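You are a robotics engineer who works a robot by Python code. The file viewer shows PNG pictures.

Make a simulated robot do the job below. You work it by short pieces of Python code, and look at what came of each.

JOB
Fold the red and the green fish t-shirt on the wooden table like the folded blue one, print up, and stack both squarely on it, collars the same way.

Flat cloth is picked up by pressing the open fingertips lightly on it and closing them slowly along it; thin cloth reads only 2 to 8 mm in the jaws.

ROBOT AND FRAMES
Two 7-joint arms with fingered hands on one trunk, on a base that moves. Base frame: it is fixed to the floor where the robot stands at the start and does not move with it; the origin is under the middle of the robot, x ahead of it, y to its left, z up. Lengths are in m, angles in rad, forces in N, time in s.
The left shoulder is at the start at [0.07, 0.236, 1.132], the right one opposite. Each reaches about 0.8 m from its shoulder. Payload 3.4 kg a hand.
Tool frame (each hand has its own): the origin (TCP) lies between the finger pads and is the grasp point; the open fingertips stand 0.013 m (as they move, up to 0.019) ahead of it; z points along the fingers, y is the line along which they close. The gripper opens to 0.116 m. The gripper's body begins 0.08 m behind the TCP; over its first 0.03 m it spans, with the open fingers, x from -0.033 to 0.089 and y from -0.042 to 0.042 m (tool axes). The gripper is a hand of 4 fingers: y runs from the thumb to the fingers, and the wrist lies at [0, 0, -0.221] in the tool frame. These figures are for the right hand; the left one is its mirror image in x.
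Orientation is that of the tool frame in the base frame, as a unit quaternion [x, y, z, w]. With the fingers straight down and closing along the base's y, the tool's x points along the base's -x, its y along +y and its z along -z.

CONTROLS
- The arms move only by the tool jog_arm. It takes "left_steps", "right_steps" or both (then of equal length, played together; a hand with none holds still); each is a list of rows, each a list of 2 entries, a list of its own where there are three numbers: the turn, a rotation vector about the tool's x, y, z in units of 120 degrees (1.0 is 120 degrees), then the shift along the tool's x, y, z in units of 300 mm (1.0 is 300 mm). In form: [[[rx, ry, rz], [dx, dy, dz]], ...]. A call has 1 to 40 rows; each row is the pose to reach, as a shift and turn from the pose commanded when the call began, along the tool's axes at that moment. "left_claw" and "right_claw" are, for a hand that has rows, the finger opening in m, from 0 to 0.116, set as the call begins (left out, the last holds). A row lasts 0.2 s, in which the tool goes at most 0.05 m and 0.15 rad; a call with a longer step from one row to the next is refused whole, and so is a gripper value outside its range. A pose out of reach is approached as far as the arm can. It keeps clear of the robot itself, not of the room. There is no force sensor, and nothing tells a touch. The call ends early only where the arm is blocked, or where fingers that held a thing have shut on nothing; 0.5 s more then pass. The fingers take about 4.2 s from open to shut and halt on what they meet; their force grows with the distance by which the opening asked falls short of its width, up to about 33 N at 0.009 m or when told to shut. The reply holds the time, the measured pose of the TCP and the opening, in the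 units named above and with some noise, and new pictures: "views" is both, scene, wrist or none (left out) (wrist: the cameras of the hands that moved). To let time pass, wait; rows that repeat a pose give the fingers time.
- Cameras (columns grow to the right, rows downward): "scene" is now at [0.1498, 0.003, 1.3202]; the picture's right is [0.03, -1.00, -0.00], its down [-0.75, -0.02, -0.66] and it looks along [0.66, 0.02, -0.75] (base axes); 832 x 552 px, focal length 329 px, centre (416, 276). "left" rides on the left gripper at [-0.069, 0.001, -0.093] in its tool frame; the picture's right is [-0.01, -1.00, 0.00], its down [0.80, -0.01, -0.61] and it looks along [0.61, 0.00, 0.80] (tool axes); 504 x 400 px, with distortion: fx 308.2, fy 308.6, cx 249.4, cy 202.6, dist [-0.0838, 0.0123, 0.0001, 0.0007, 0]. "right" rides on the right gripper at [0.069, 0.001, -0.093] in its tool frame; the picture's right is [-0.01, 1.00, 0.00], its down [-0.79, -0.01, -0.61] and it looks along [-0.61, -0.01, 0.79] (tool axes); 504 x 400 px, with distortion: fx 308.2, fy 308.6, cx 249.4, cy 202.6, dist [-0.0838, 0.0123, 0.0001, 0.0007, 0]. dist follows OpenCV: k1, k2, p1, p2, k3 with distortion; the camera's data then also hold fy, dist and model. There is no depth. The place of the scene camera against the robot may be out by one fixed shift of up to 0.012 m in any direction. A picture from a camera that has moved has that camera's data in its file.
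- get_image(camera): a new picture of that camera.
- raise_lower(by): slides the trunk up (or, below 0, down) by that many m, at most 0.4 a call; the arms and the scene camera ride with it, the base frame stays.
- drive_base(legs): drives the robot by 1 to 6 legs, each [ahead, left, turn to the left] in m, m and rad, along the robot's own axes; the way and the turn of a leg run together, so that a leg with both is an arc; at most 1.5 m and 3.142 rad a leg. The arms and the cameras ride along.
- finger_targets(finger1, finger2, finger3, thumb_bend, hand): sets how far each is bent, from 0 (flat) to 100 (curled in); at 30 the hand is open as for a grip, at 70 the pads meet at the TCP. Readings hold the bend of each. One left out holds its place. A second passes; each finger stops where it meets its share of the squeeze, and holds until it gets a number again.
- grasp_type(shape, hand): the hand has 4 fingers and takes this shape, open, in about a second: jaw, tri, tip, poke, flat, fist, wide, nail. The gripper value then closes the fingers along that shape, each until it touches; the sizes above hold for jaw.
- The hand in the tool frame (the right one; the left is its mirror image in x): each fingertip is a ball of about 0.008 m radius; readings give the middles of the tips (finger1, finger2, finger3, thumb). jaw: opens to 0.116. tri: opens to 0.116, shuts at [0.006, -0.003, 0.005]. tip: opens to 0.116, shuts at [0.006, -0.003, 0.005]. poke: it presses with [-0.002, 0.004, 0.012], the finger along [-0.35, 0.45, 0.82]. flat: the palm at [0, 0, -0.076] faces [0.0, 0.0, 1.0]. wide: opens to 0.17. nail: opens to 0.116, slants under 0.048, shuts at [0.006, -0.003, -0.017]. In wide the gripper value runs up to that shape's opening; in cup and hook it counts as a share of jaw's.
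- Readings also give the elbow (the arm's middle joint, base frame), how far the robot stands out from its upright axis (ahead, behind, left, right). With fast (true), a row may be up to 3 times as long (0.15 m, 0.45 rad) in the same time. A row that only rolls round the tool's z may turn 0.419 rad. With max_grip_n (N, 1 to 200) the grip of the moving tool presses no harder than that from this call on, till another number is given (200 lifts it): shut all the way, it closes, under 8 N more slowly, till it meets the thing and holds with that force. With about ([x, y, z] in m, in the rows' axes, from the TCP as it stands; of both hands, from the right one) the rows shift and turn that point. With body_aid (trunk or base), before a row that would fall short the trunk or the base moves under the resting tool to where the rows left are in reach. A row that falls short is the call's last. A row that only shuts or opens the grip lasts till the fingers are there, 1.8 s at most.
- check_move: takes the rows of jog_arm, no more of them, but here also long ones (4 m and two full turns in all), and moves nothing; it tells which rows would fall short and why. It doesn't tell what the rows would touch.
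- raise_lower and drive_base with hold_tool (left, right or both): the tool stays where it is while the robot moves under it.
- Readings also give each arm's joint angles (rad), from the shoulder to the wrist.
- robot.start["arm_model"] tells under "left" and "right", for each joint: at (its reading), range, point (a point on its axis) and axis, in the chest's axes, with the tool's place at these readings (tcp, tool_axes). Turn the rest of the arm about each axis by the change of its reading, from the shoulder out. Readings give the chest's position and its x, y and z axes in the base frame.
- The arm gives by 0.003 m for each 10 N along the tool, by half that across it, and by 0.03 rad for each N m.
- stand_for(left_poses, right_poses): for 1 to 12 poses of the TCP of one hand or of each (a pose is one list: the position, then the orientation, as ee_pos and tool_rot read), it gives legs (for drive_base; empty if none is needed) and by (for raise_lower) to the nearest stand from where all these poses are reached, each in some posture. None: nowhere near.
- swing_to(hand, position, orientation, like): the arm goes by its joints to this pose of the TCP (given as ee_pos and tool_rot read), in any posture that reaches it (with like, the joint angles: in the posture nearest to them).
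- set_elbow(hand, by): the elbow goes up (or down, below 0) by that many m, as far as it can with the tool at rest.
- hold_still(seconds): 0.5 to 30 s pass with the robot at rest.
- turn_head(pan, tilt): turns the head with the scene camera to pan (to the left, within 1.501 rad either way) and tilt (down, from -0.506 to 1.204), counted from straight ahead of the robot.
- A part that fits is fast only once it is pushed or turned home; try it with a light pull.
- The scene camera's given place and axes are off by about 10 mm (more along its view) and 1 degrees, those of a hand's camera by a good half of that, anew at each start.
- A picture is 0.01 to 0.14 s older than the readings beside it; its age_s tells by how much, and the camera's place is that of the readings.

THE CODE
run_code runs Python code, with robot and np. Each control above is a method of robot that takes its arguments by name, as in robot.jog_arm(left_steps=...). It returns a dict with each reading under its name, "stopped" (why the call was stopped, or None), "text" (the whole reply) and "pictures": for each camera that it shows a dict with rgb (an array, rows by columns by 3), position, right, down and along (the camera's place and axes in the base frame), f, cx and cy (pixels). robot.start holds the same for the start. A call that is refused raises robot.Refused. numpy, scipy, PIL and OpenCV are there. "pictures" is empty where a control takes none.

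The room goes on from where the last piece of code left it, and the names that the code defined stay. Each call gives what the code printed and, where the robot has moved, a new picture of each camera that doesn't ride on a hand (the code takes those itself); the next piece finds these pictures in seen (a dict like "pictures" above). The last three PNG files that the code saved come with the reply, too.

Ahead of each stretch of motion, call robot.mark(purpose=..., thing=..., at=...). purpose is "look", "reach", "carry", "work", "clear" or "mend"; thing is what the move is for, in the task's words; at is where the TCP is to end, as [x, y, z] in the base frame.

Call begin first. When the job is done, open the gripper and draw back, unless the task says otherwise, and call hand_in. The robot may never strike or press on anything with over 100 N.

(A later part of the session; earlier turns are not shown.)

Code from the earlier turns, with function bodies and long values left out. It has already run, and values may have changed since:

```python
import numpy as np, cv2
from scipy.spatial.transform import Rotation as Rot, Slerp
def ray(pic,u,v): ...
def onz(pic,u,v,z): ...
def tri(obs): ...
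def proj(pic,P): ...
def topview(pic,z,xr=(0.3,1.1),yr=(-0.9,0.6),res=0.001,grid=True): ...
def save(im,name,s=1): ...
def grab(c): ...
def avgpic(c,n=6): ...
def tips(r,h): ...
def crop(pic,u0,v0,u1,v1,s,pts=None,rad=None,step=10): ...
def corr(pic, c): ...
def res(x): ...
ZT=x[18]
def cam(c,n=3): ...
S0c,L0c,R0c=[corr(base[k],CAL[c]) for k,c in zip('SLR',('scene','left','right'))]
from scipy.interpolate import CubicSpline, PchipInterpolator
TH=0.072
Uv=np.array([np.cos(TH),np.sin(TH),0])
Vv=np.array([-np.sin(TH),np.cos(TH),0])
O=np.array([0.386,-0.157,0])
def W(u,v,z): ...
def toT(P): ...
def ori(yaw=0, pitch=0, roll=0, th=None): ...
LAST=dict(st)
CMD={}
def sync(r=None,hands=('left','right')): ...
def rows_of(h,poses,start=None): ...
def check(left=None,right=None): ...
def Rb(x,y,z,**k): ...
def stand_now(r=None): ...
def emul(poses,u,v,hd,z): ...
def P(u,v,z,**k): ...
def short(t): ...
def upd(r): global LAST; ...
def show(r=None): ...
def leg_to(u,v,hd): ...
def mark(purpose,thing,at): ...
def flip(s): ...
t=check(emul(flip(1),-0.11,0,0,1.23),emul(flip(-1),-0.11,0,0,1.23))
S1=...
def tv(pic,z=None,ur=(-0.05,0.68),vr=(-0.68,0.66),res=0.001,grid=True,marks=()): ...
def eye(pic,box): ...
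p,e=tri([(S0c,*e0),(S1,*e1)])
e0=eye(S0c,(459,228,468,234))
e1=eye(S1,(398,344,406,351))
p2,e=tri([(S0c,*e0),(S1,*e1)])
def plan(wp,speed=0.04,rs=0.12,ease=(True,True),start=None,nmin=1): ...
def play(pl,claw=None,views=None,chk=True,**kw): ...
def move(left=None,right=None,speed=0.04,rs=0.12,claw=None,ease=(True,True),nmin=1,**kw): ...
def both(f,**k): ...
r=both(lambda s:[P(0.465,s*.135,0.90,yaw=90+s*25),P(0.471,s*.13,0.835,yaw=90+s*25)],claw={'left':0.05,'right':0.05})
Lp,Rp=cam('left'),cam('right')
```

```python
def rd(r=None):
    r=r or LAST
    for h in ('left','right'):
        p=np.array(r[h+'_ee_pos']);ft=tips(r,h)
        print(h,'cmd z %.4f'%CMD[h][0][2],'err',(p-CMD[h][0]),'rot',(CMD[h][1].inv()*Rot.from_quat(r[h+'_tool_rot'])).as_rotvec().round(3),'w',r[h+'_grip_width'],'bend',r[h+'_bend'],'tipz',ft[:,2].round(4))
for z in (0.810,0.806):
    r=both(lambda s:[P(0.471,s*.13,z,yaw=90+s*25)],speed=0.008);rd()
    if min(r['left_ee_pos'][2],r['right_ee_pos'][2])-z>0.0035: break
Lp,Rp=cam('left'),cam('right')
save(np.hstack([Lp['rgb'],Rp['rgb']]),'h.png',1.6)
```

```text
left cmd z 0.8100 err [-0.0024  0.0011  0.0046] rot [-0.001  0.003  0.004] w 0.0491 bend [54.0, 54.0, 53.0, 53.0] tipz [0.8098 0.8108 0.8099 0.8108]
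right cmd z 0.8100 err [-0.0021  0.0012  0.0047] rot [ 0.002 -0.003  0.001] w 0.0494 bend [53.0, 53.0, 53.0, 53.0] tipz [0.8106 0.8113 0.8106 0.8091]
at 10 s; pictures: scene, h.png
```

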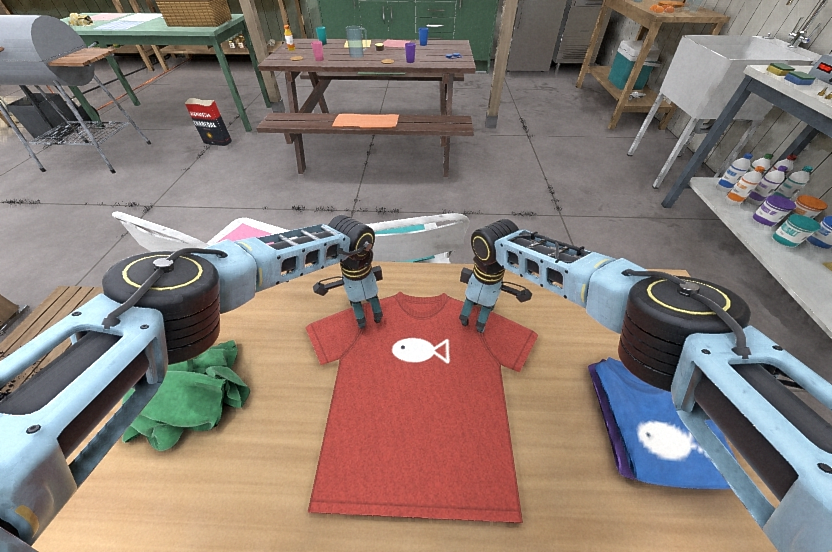

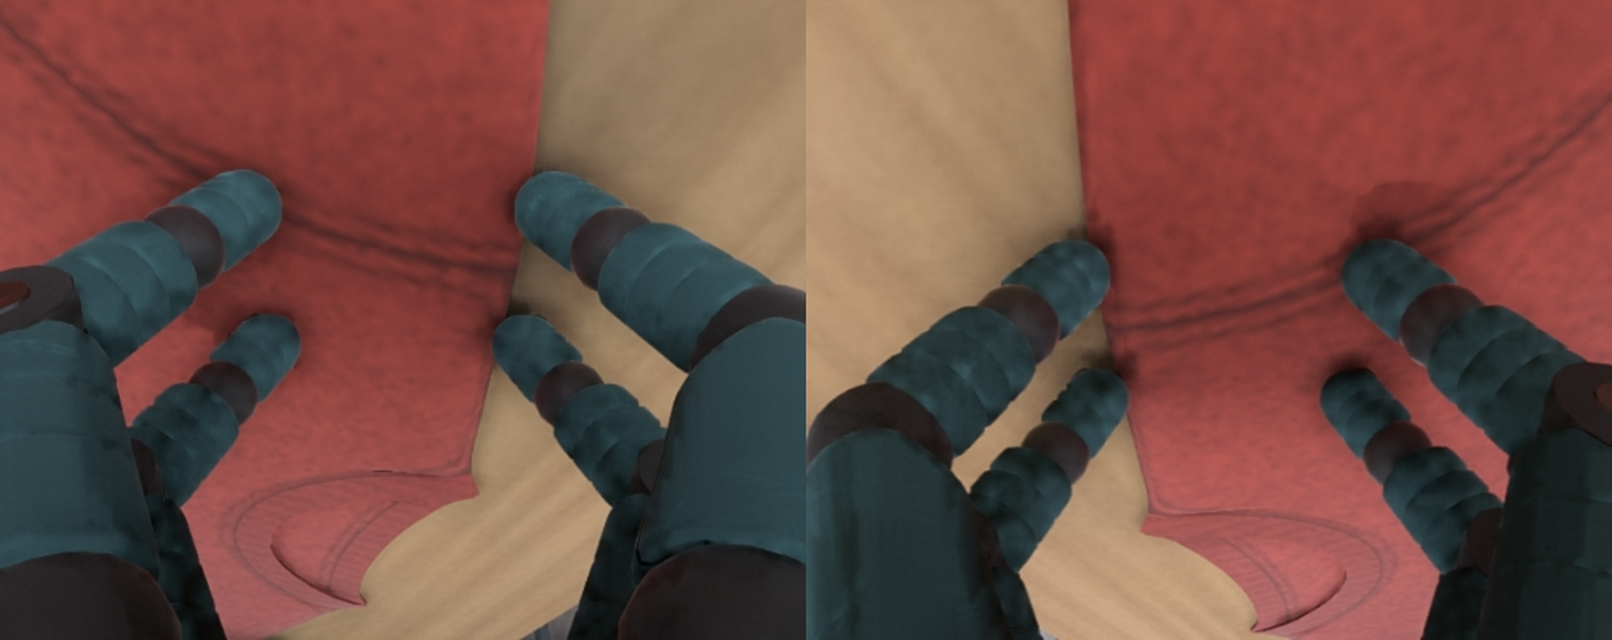

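```python
def grip(claw,n=1,**kw):
    return play({h:[CMD[h]]*n for h in claw},claw,chk=False,**kw)
def hands(name='h.png',s=1.6):
    Lp,Rp=cam('left',2),cam('right',2);save(np.hstack([Lp['rgb'],Rp['rgb']]),name,s);return Lp,Rp
r=grip({'left':0.0,'right':0.0});rd();print(r['t'])
Lp,Rp=hands()
```

```text
left cmd z 0.8100 err [-0.0027  0.0007  0.003 ] rot [0.002 0.003 0.004] w 0.006 bend [63.0, 67.0, 74.0, 71.0] tipz [0.8112 0.8112 0.8135 0.8118]
right cmd z 0.8100 err [-0.0021  0.0026  0.0049] rot [ 0.002 -0.006 -0.002] w 0.0 bend [64.0, 66.0, 73.0, 70.0] tipz [0.8107 0.8106 0.8108 0.8124]
13.4
at 13 s; pictures: scene, h.png
```

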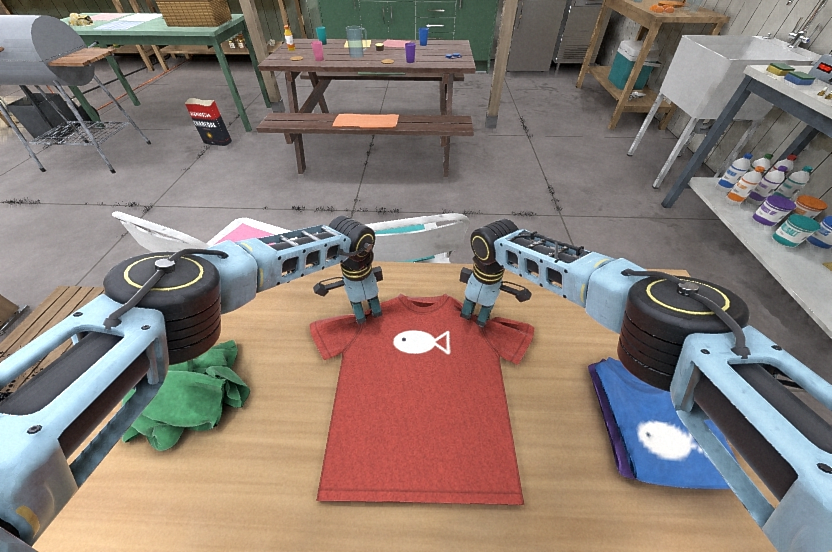

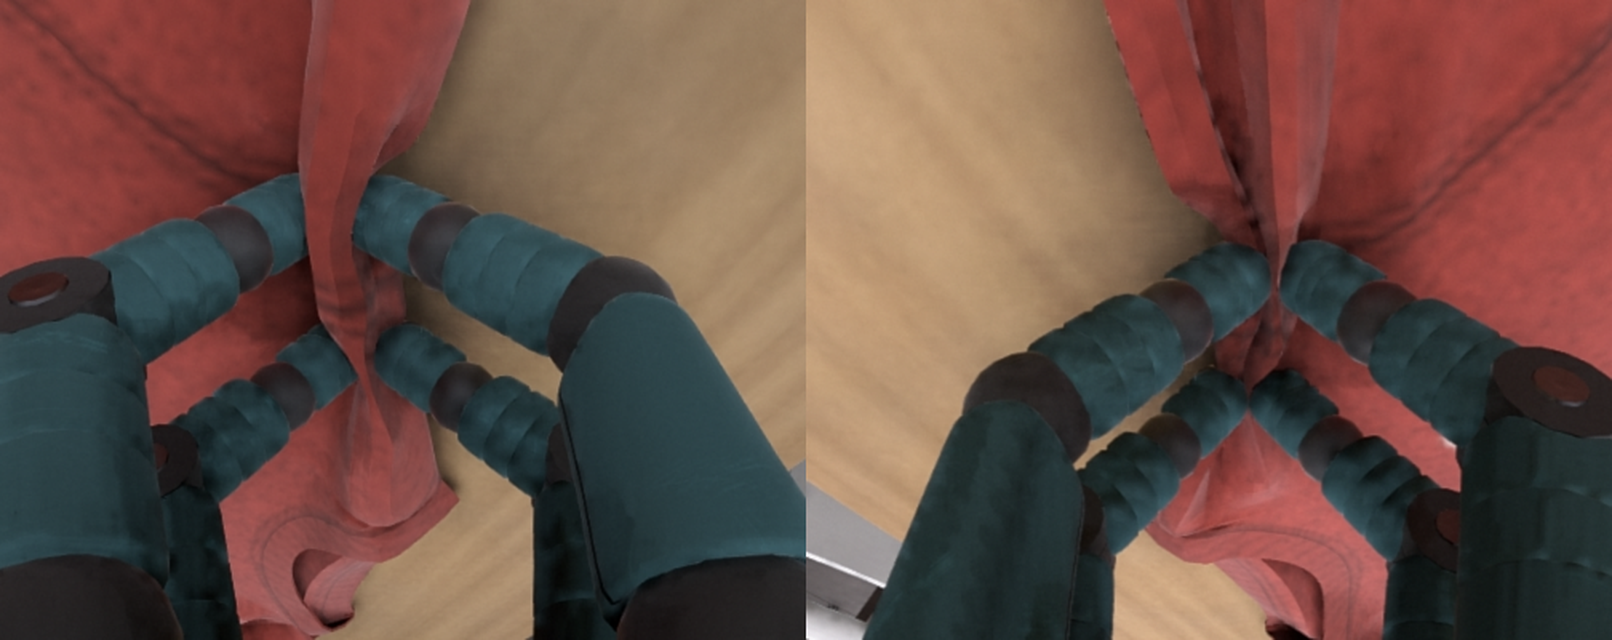

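```python
mark('work','red t-shirt: turn it print down',W(0.50,0.125,1.25))
r=both(lambda s:[P(0.468,s*.127,0.84,yaw=90+s*22),P(0.45,s*.123,0.93,yaw=90+s*10,pitch=8)],speed=0.025);rd()
Lp,Rp=hands()
S=cam('scene');save(crop(S,270,180,580,520,3),'a.png')
```

```text
left cmd z 0.9300 err [-0.0028  0.0014  0.0024] rot [ 0.003  0.003 -0.001] w 0.006 bend [63.0, 67.0, 74.0, 71.0] tipz [0.9278 0.9292 0.9335 0.9304]
right cmd z 0.9300 err [-0.002  0.001  0.003] rot [0.002 0.002 0.005] w 0.0 bend [64.0, 66.0, 73.0, 70.0] tipz [0.9261 0.9273 0.9295 0.9293]
at 17 s; pictures: scene, h.png, a.png
```

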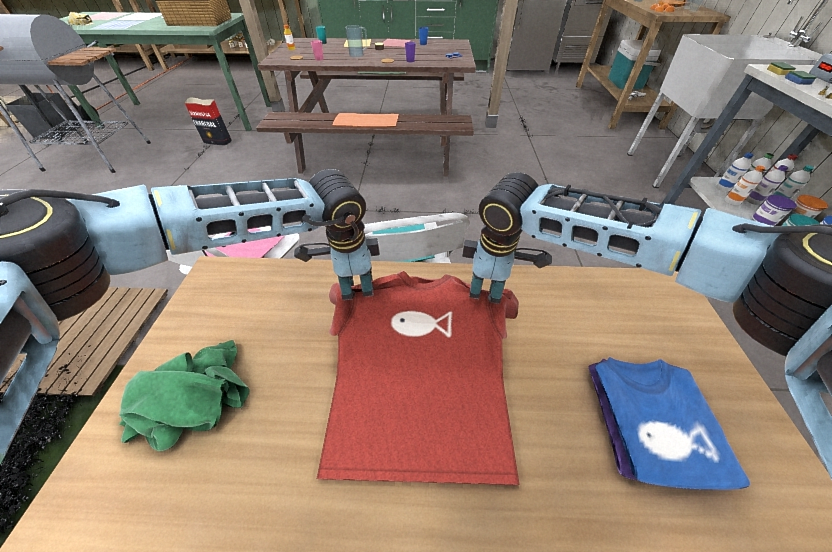

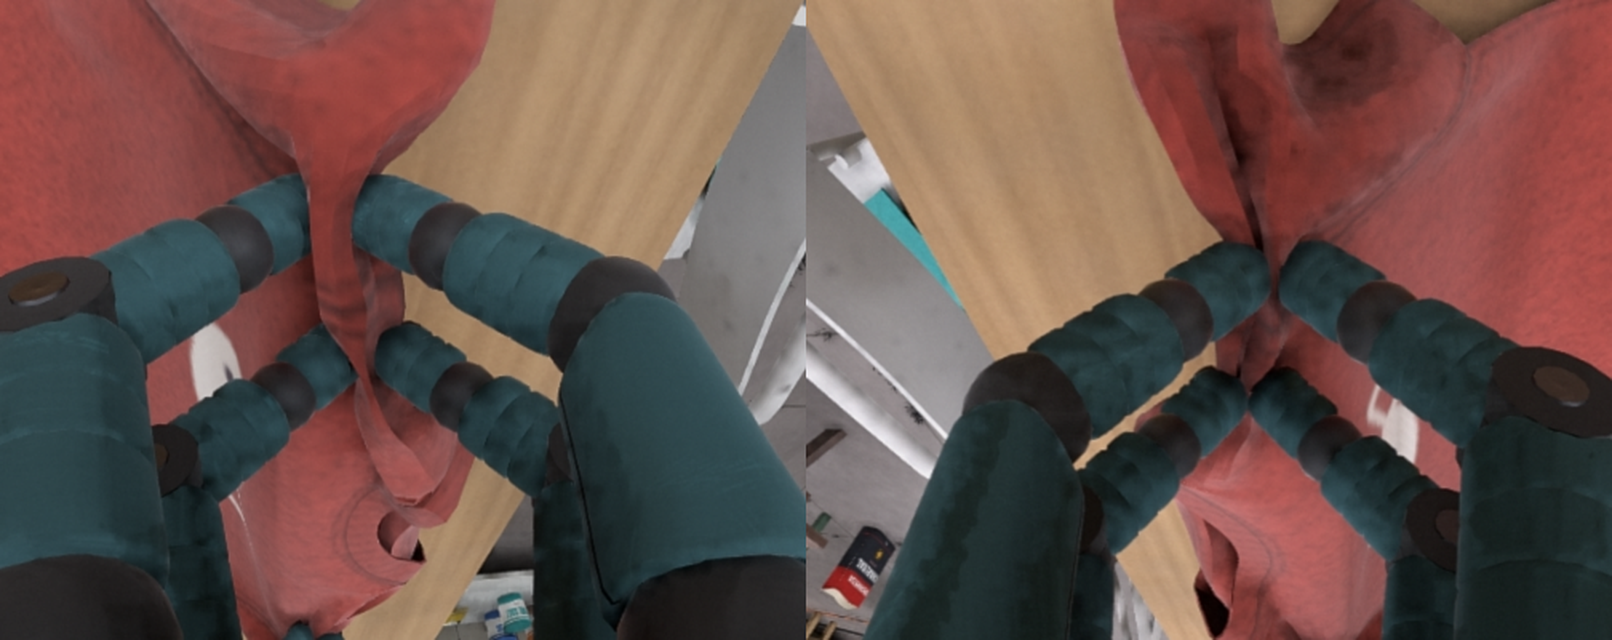

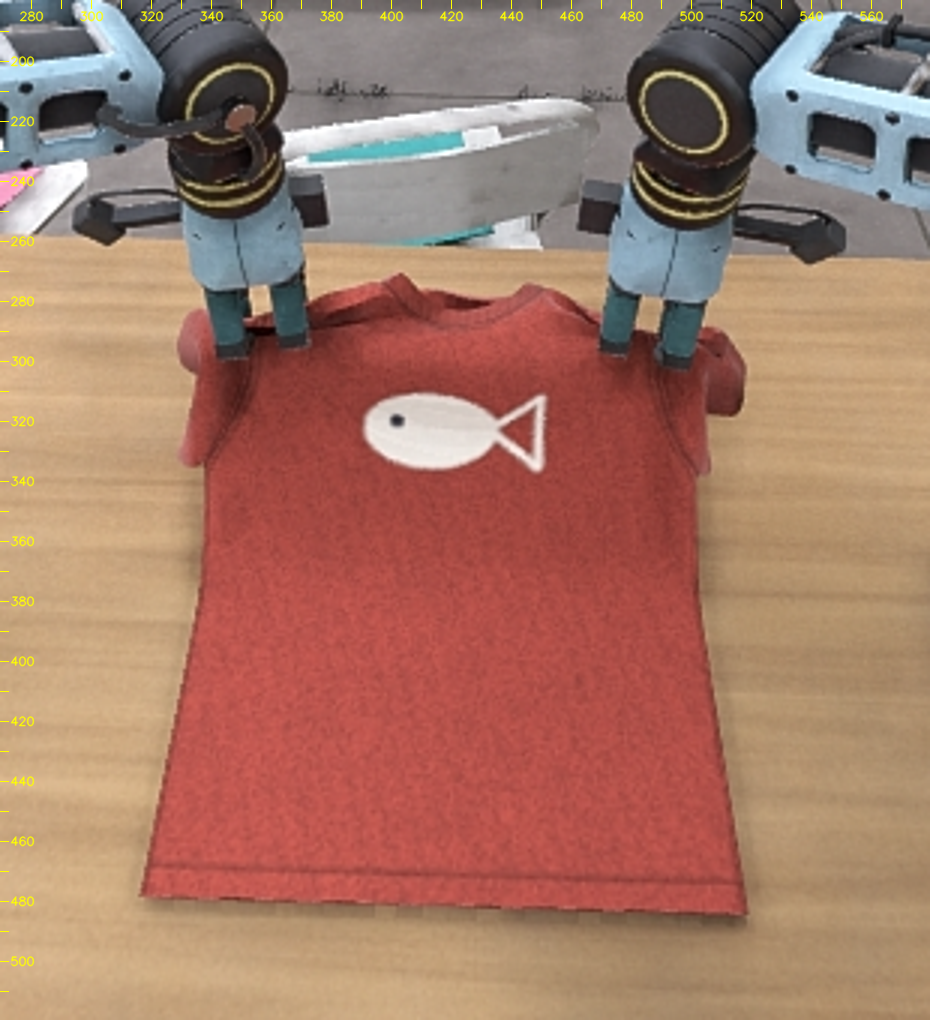

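```python
for h,e in (('left',[-0.0024,0.0014,0.002]),('right',[-0.0018,0.0012,0.0025])): CMD[h]=(CMD[h][0]+e,CMD[h][1])
r=both(lambda s:[P(0.46,s*.123,1.08,yaw=90+s*3,pitch=22),P(0.50,s*.123,1.19,yaw=90,pitch=30),P(0.55,s*.123,1.225,yaw=90,pitch=35)],speed=0.03);rd()
Lp,Rp=hands()
S=cam('scene');save(crop(S,250,60,600,400,3),'a.png')
```

```text
left cmd z 1.2250 err [-0.0013  0.0008 -0.0003] rot [-0.     0.001  0.001] w 0.0052 bend [63.0, 67.0, 74.0, 70.0] tipz [1.2127 1.2154 1.2257 1.2221]
right cmd z 1.2250 err [-0.0012  0.0003  0.0002] rot [0.003 0.001 0.002] w 0.0 bend [64.0, 67.0, 73.0, 70.0] tipz [1.2119 1.2137 1.2228 1.222 ]
at 22 s; pictures: scene, h.png, a.png
```

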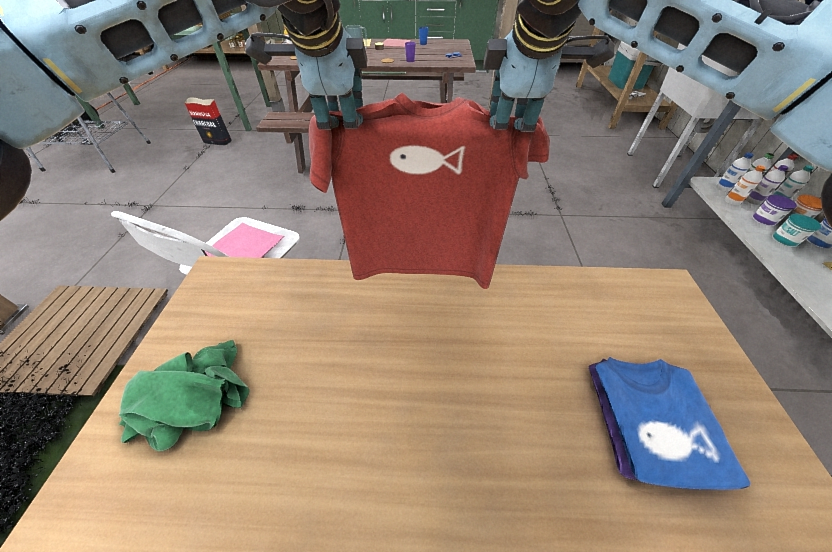

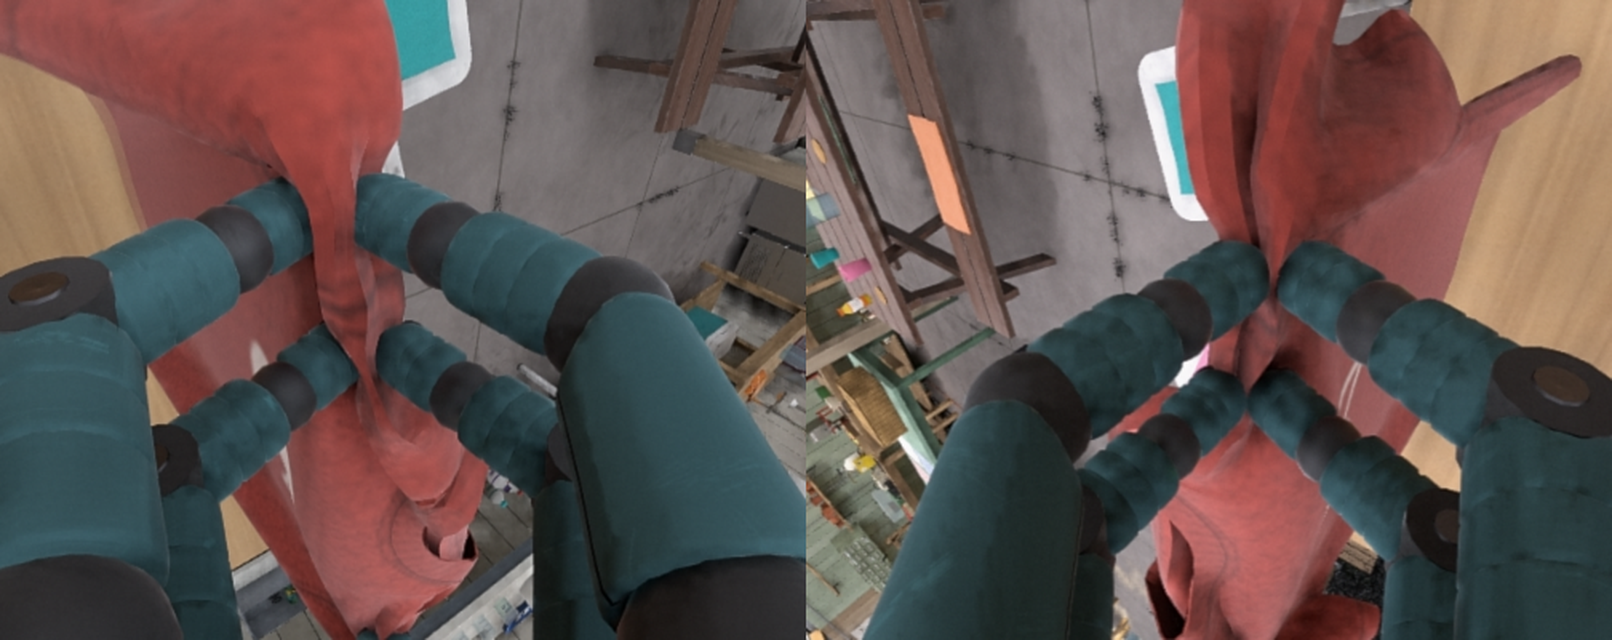

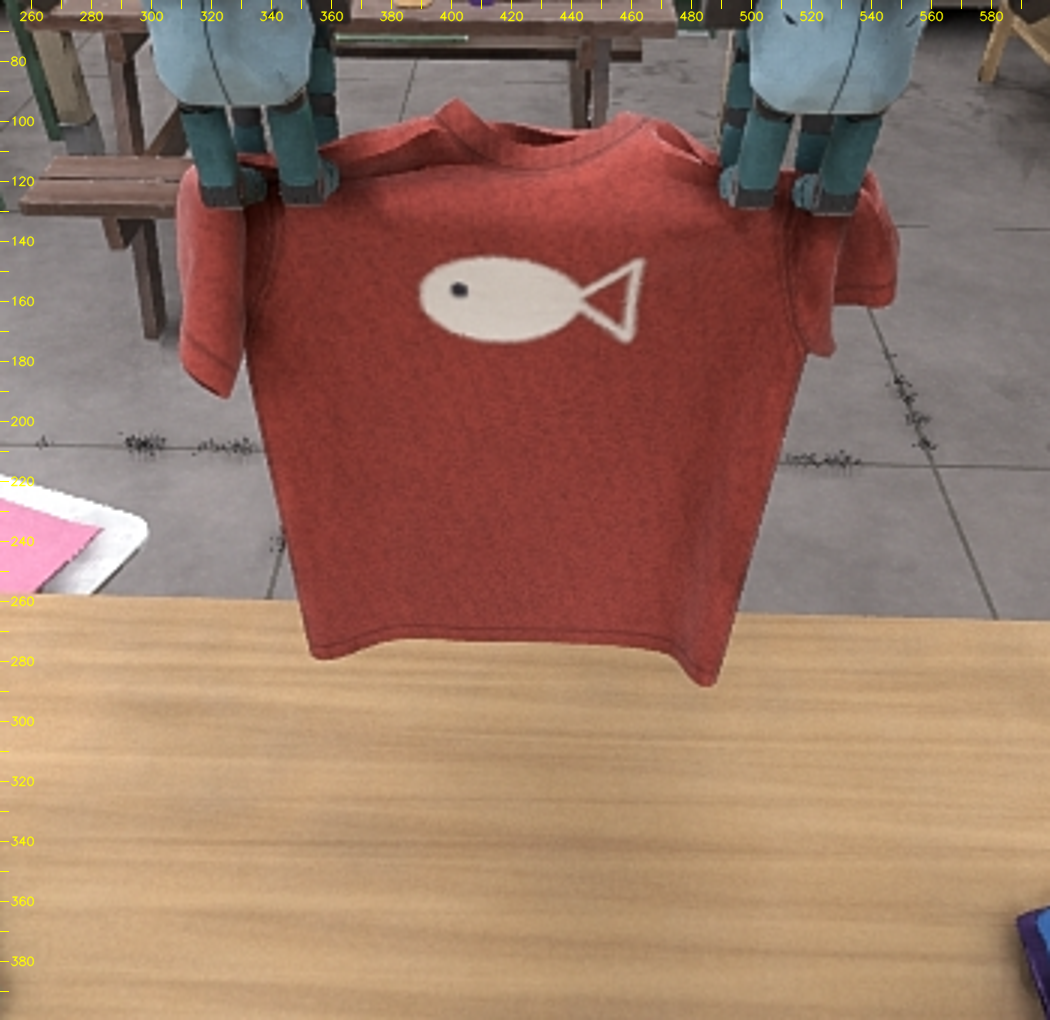

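```python
mark('work','red t-shirt: lay it print down',W(0.15,0.125,0.822))
r=both(lambda s:[P(0.495,s*.125,1.18,yaw=90-s*8,pitch=28),P(0.41,s*.126,1.10,yaw=90-s*18,pitch=20),P(0.30,s*.127,0.99,yaw=90-s*22,pitch=12)],speed=0.03);rd()
Lp,Rp=hands()
```

```text
left cmd z 0.9900 err [-0.0019 -0.0003 -0.0004] rot [ 0.006  0.004 -0.003] w 0.0052 bend [63.0, 67.0, 74.0, 70.0] tipz [0.985  0.984  0.9888 0.9891]
right cmd z 0.9900 err [-0.0015  0.001   0.0002] rot [ 0.008 -0.001  0.001] w 0.0 bend [64.0, 66.0, 73.0, 70.0] tipz [0.9833 0.9814 0.985  0.9888]
at 26 s; pictures: scene, h.png
```

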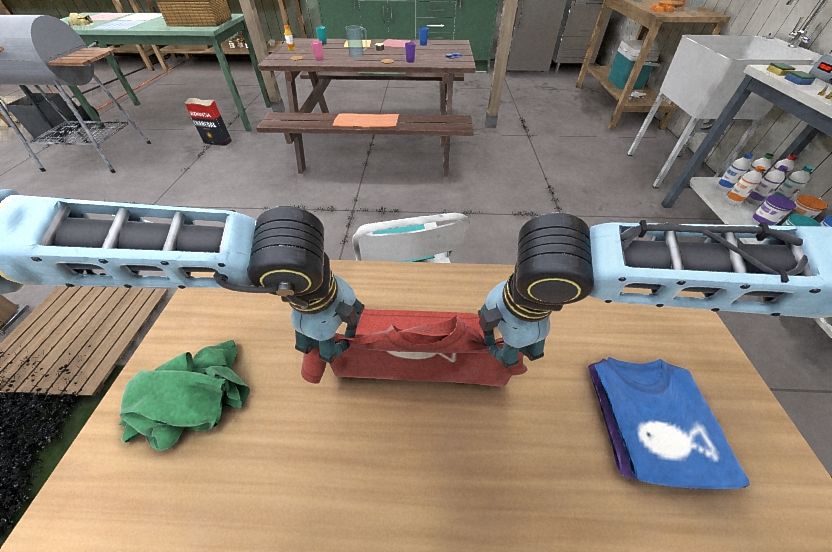

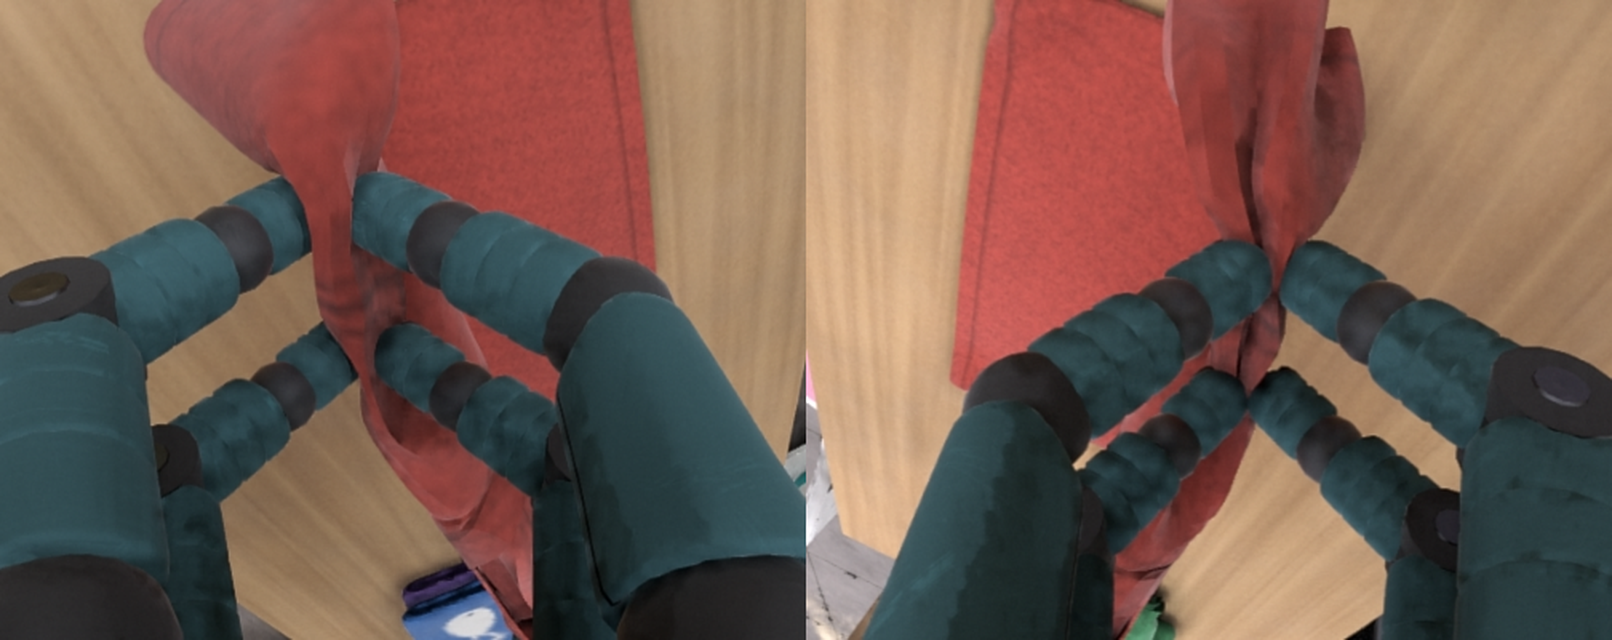

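```python
r=both(lambda s:[P(0.215,s*.127,0.90,yaw=90-s*24,pitch=10),P(0.165,s*.127,0.845,yaw=90-s*25,pitch=10),P(0.14,s*.127,0.826,yaw=90-s*25,pitch=10)],speed=0.025);rd()
Lp,Rp=hands()
```

```text
left cmd z 0.8260 err [-0.0008 -0.0007 -0.0002] rot [ 0.009  0.007 -0.004] w 0.0052 bend [63.0, 67.0, 74.0, 70.0] tipz [0.8217 0.8207 0.8251 0.8253]
right cmd z 0.8260 err [-0.0013  0.0008  0.0005] rot [ 0.006 -0.     0.002] w 0.0 bend [64.0, 66.0, 73.0, 70.0] tipz [0.8202 0.8192 0.8213 0.8251]
at 28 s; pictures: scene, h.png
```

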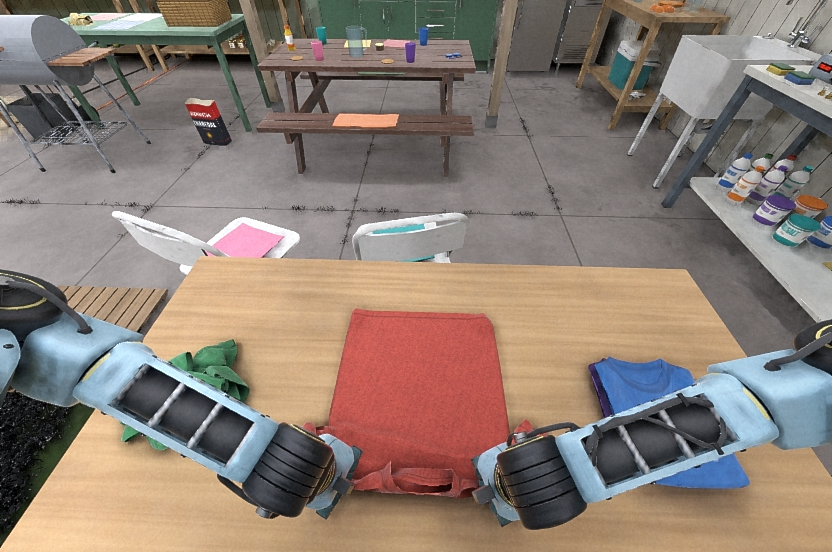

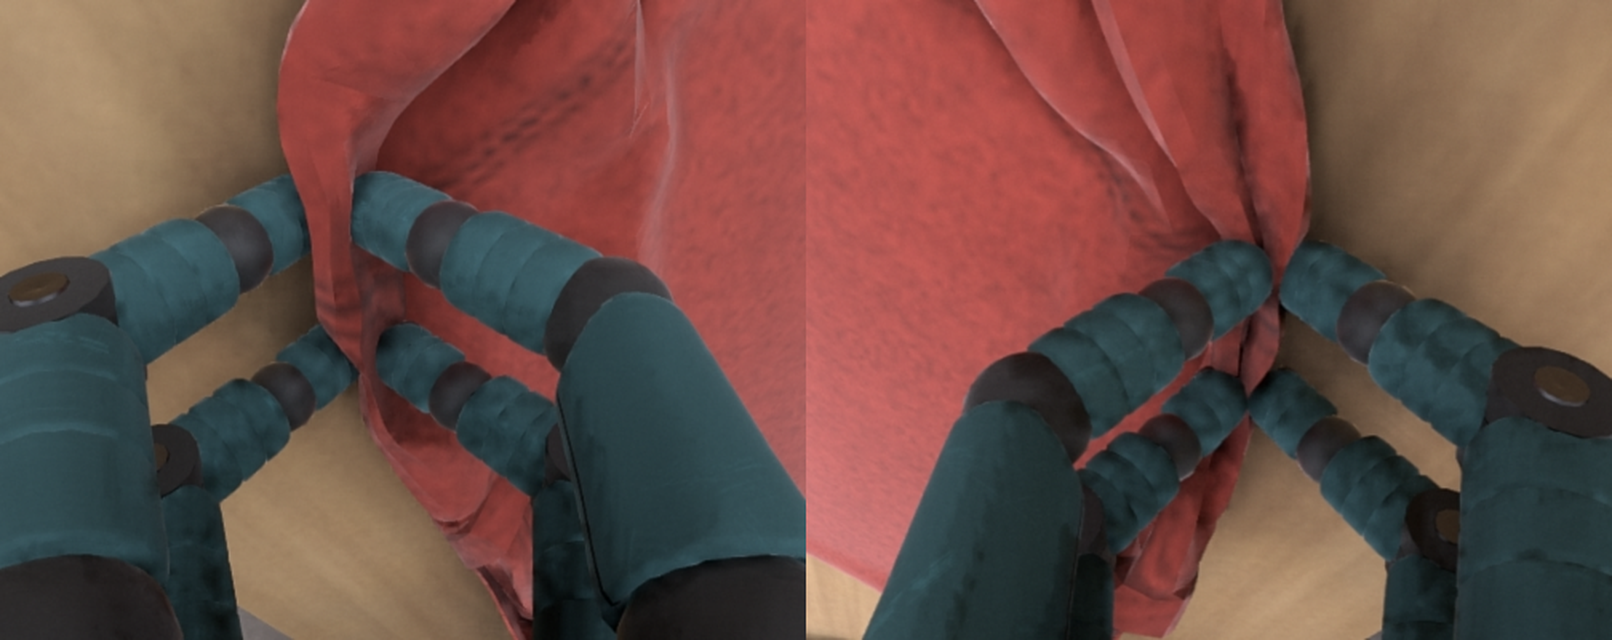

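```python
mark('clear','red t-shirt',W(0.2,0.27,0.98))
def rel(s):
    return [P(0.14-0.004*i,s*(.127+0.0019*i),0.826,yaw=90-s*25,pitch=10-0.8*i) for i in range(1,8)]+[P(0.102,s*.146,0.832,yaw=90-s*25,pitch=3),P(0.095,s*.152,0.85,yaw=90-s*25,pitch=1),P(0.098,s*.17,0.88,yaw=90-s*24),P(0.115,s*.20,0.91,yaw=90-s*22),P(0.14,s*.23,0.935,yaw=90-s*18),P(0.165,s*.255,0.95,yaw=90-s*14),P(0.18,s*.27,0.96,yaw=90-s*10)]
r=play({'left':rel(1),'right':rel(-1)},claw={'left':0.045,'right':0.045});rd()
S=cam('scene');save(tv(S),'t0.png');Lp,Rp=hands()
```

```text
Traceback (most recent call last):
  File "code16", line 5, in <module>
    r=play({'left':rel(1),'right':rel(-1)},claw={'left':0.045,'right':0.045});rd()
  File "code9", line 29, in play
    if 'every row is in reach' not in t or 'fall short' in t: raise RuntimeError(t)
                                                              ^^^^^^^^^^^^^^^^^^^^^
RuntimeError: left hand would fall short: row 9, 10, 11, 12, 13, 14 (row 9: joint 4 at its end (1 is at the shoulder); short by 0.011 m and 0.017 rad; the last pose is in reach with the trunk moved by 0.05 m; with body_aid the robot looks for a place from which the rows are in reach)
right hand would fall short: row 9, 10, 11, 12, 13, 14 (row 9: joint 4 at its end (1 is at the shoulder); short by 0.007 m and 0.017 rad; the last pose is in reach with the trunk moved by 0.05 m; with body_aid the robot looks for a place from which the rows are in reach)
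left fingertips at the last pose, as now bent (base frame): [[0.528, 0.146, 0.956], [0.53, 0.108, 0.956], [0.546, 0.106, 0.958], [0.544, 0.144, 0.957]]
right fingertips at the last pose, as now bent (base frame): [[0.571, -0.436, 0.955], [0.566, -0.398, 0.955], [0.582, -0.394, 0.955], [0.587, -0.432, 0.956]]
at 28 s; pictures: scene
```

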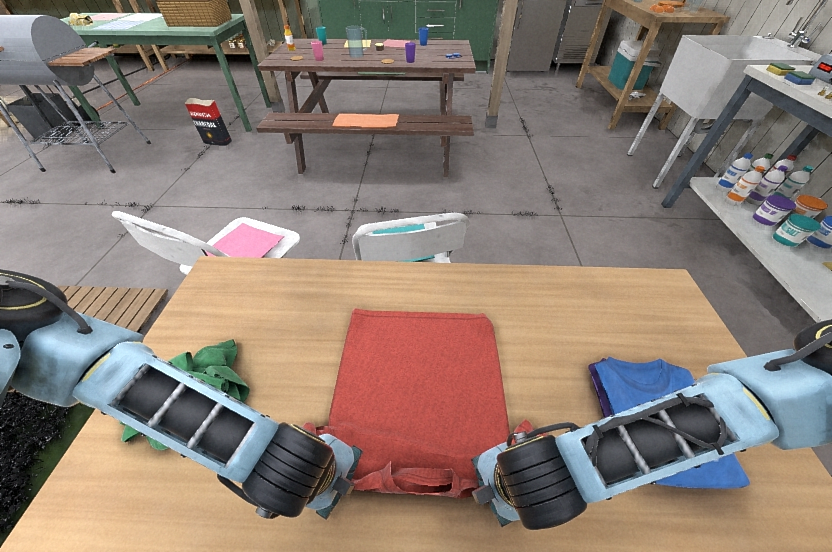

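```python
def rel(s):
    return [P(0.14-0.004*i,s*(.127+0.0019*i),0.826+0.0003*i,yaw=90-s*25,pitch=10-2.2*i) for i in range(1,8)]+[P(0.102,s*.146,0.834,yaw=90-s*25,pitch=-9),P(0.096,s*.152,0.852,yaw=90-s*25,pitch=-12),P(0.105,s*.17,0.88,yaw=90-s*24,pitch=-14),P(0.13,s*.20,0.90,yaw=90-s*22,pitch=-13),P(0.165,s*.23,0.915,yaw=90-s*18,pitch=-10),P(0.20,s*.255,0.925,yaw=90-s*14,pitch=-6),P(0.22,s*.27,0.93,yaw=90-s*10,pitch=-3)]
r=play({'left':rel(1),'right':rel(-1)},claw={'left':0.045,'right':0.045});rd()
upd(robot.turn_head(pan=0.0,tilt=1.12))
S=cam('scene');save(tv(S),'t0.png');Lp,Rp=hands()
```

```text
left cmd z 0.9300 err [-0.0009 -0.0005 -0.0021] rot [ 0.001 -0.001 -0.001] w 0.0452 bend [54.0, 55.0, 54.0, 54.0] tipz [0.9244 0.9249 0.9214 0.921 ]
right cmd z 0.9300 err [-0.0011  0.0001  0.    ] rot [ 0.001  0.003 -0.002] w 0.0455 bend [54.0, 54.0, 54.0, 54.0] tipz [0.9262 0.9269 0.9239 0.9232]
at 34 s; pictures: scene, t0.png, h.png
```

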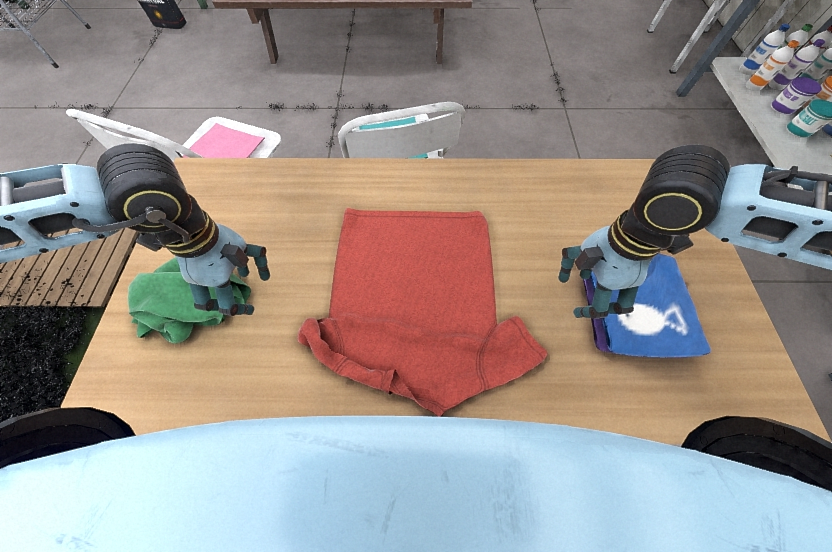

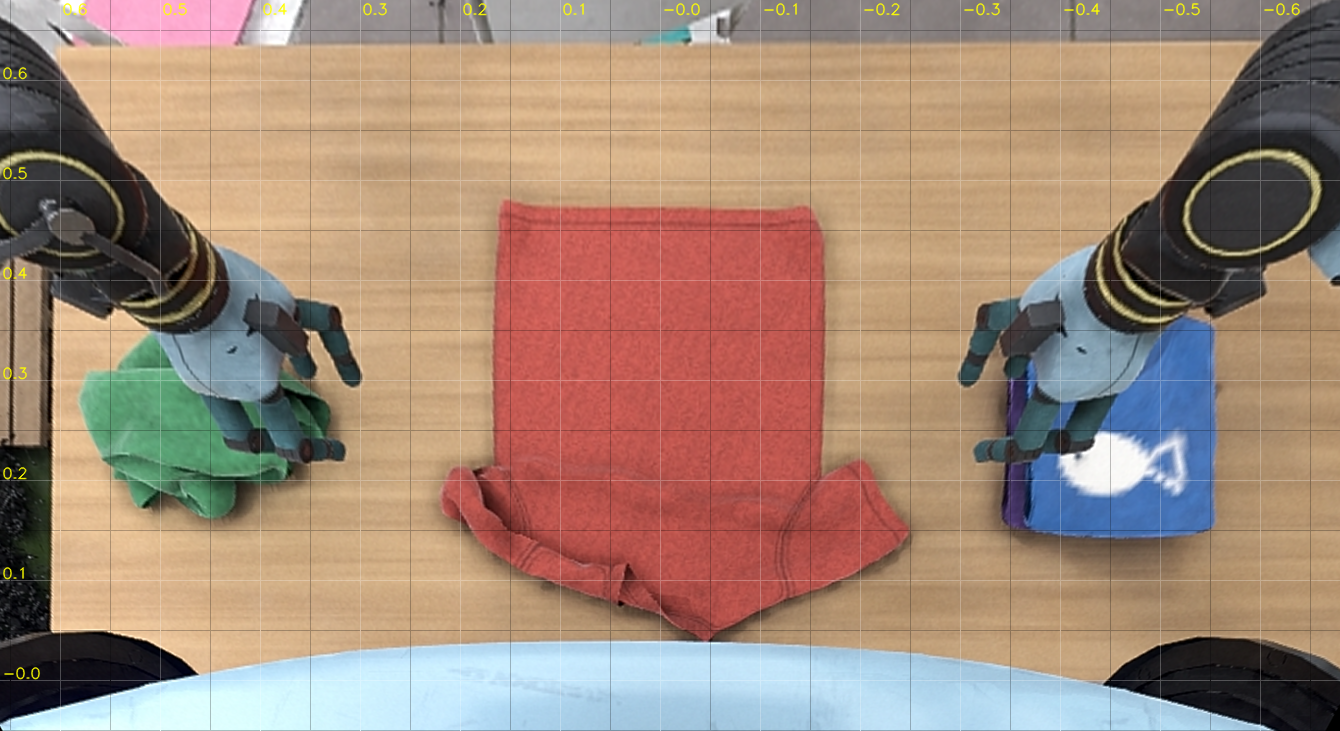

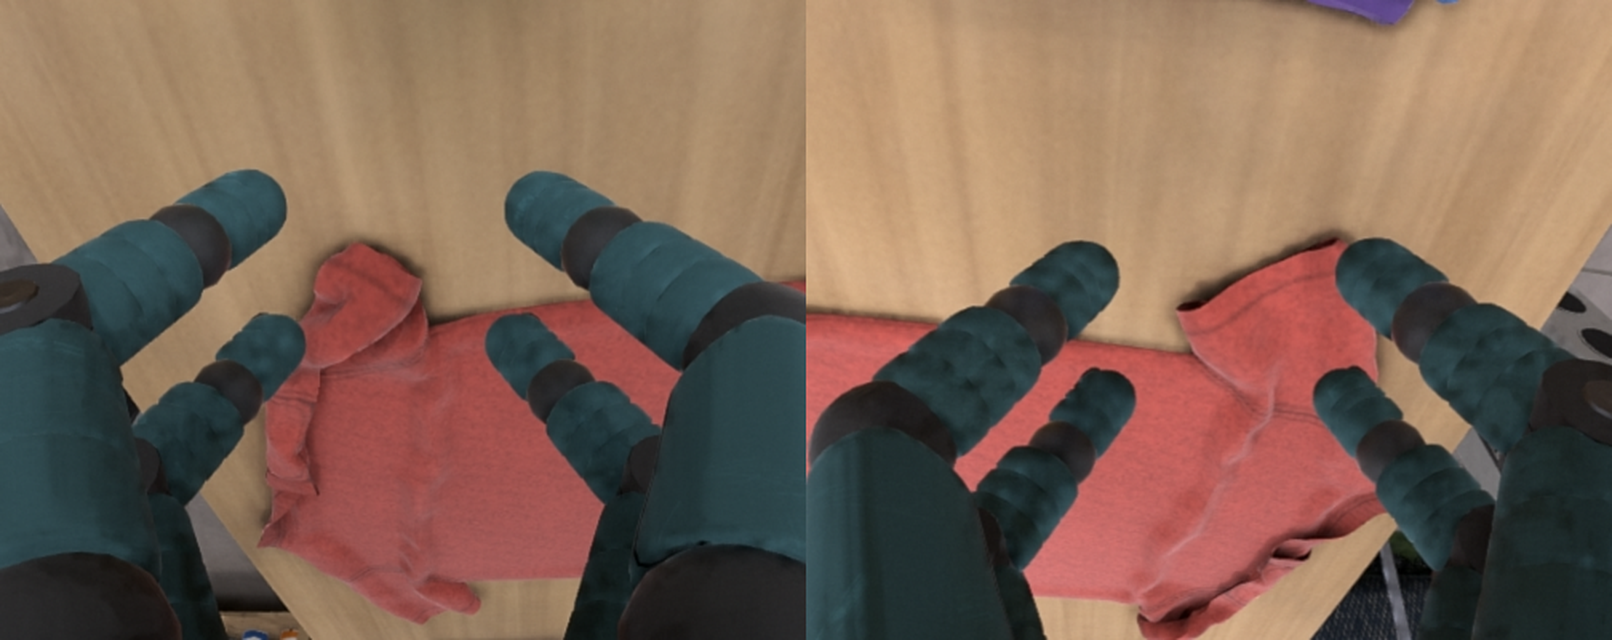

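```python
S=cam('scene',8)
save(crop(S,285,290,565,425,6),'a.png')
Lp=cam('left',6);Rp=cam('right',6)
save(np.hstack([crop(Lp,140,130,330,400,4),crop(Rp,180,130,400,400,4)]),'b.png')
save(crop(S,320,195,510,260,8),'c.png')
```

```text
at 34 s; pictures: a.png, b.png, c.png
```

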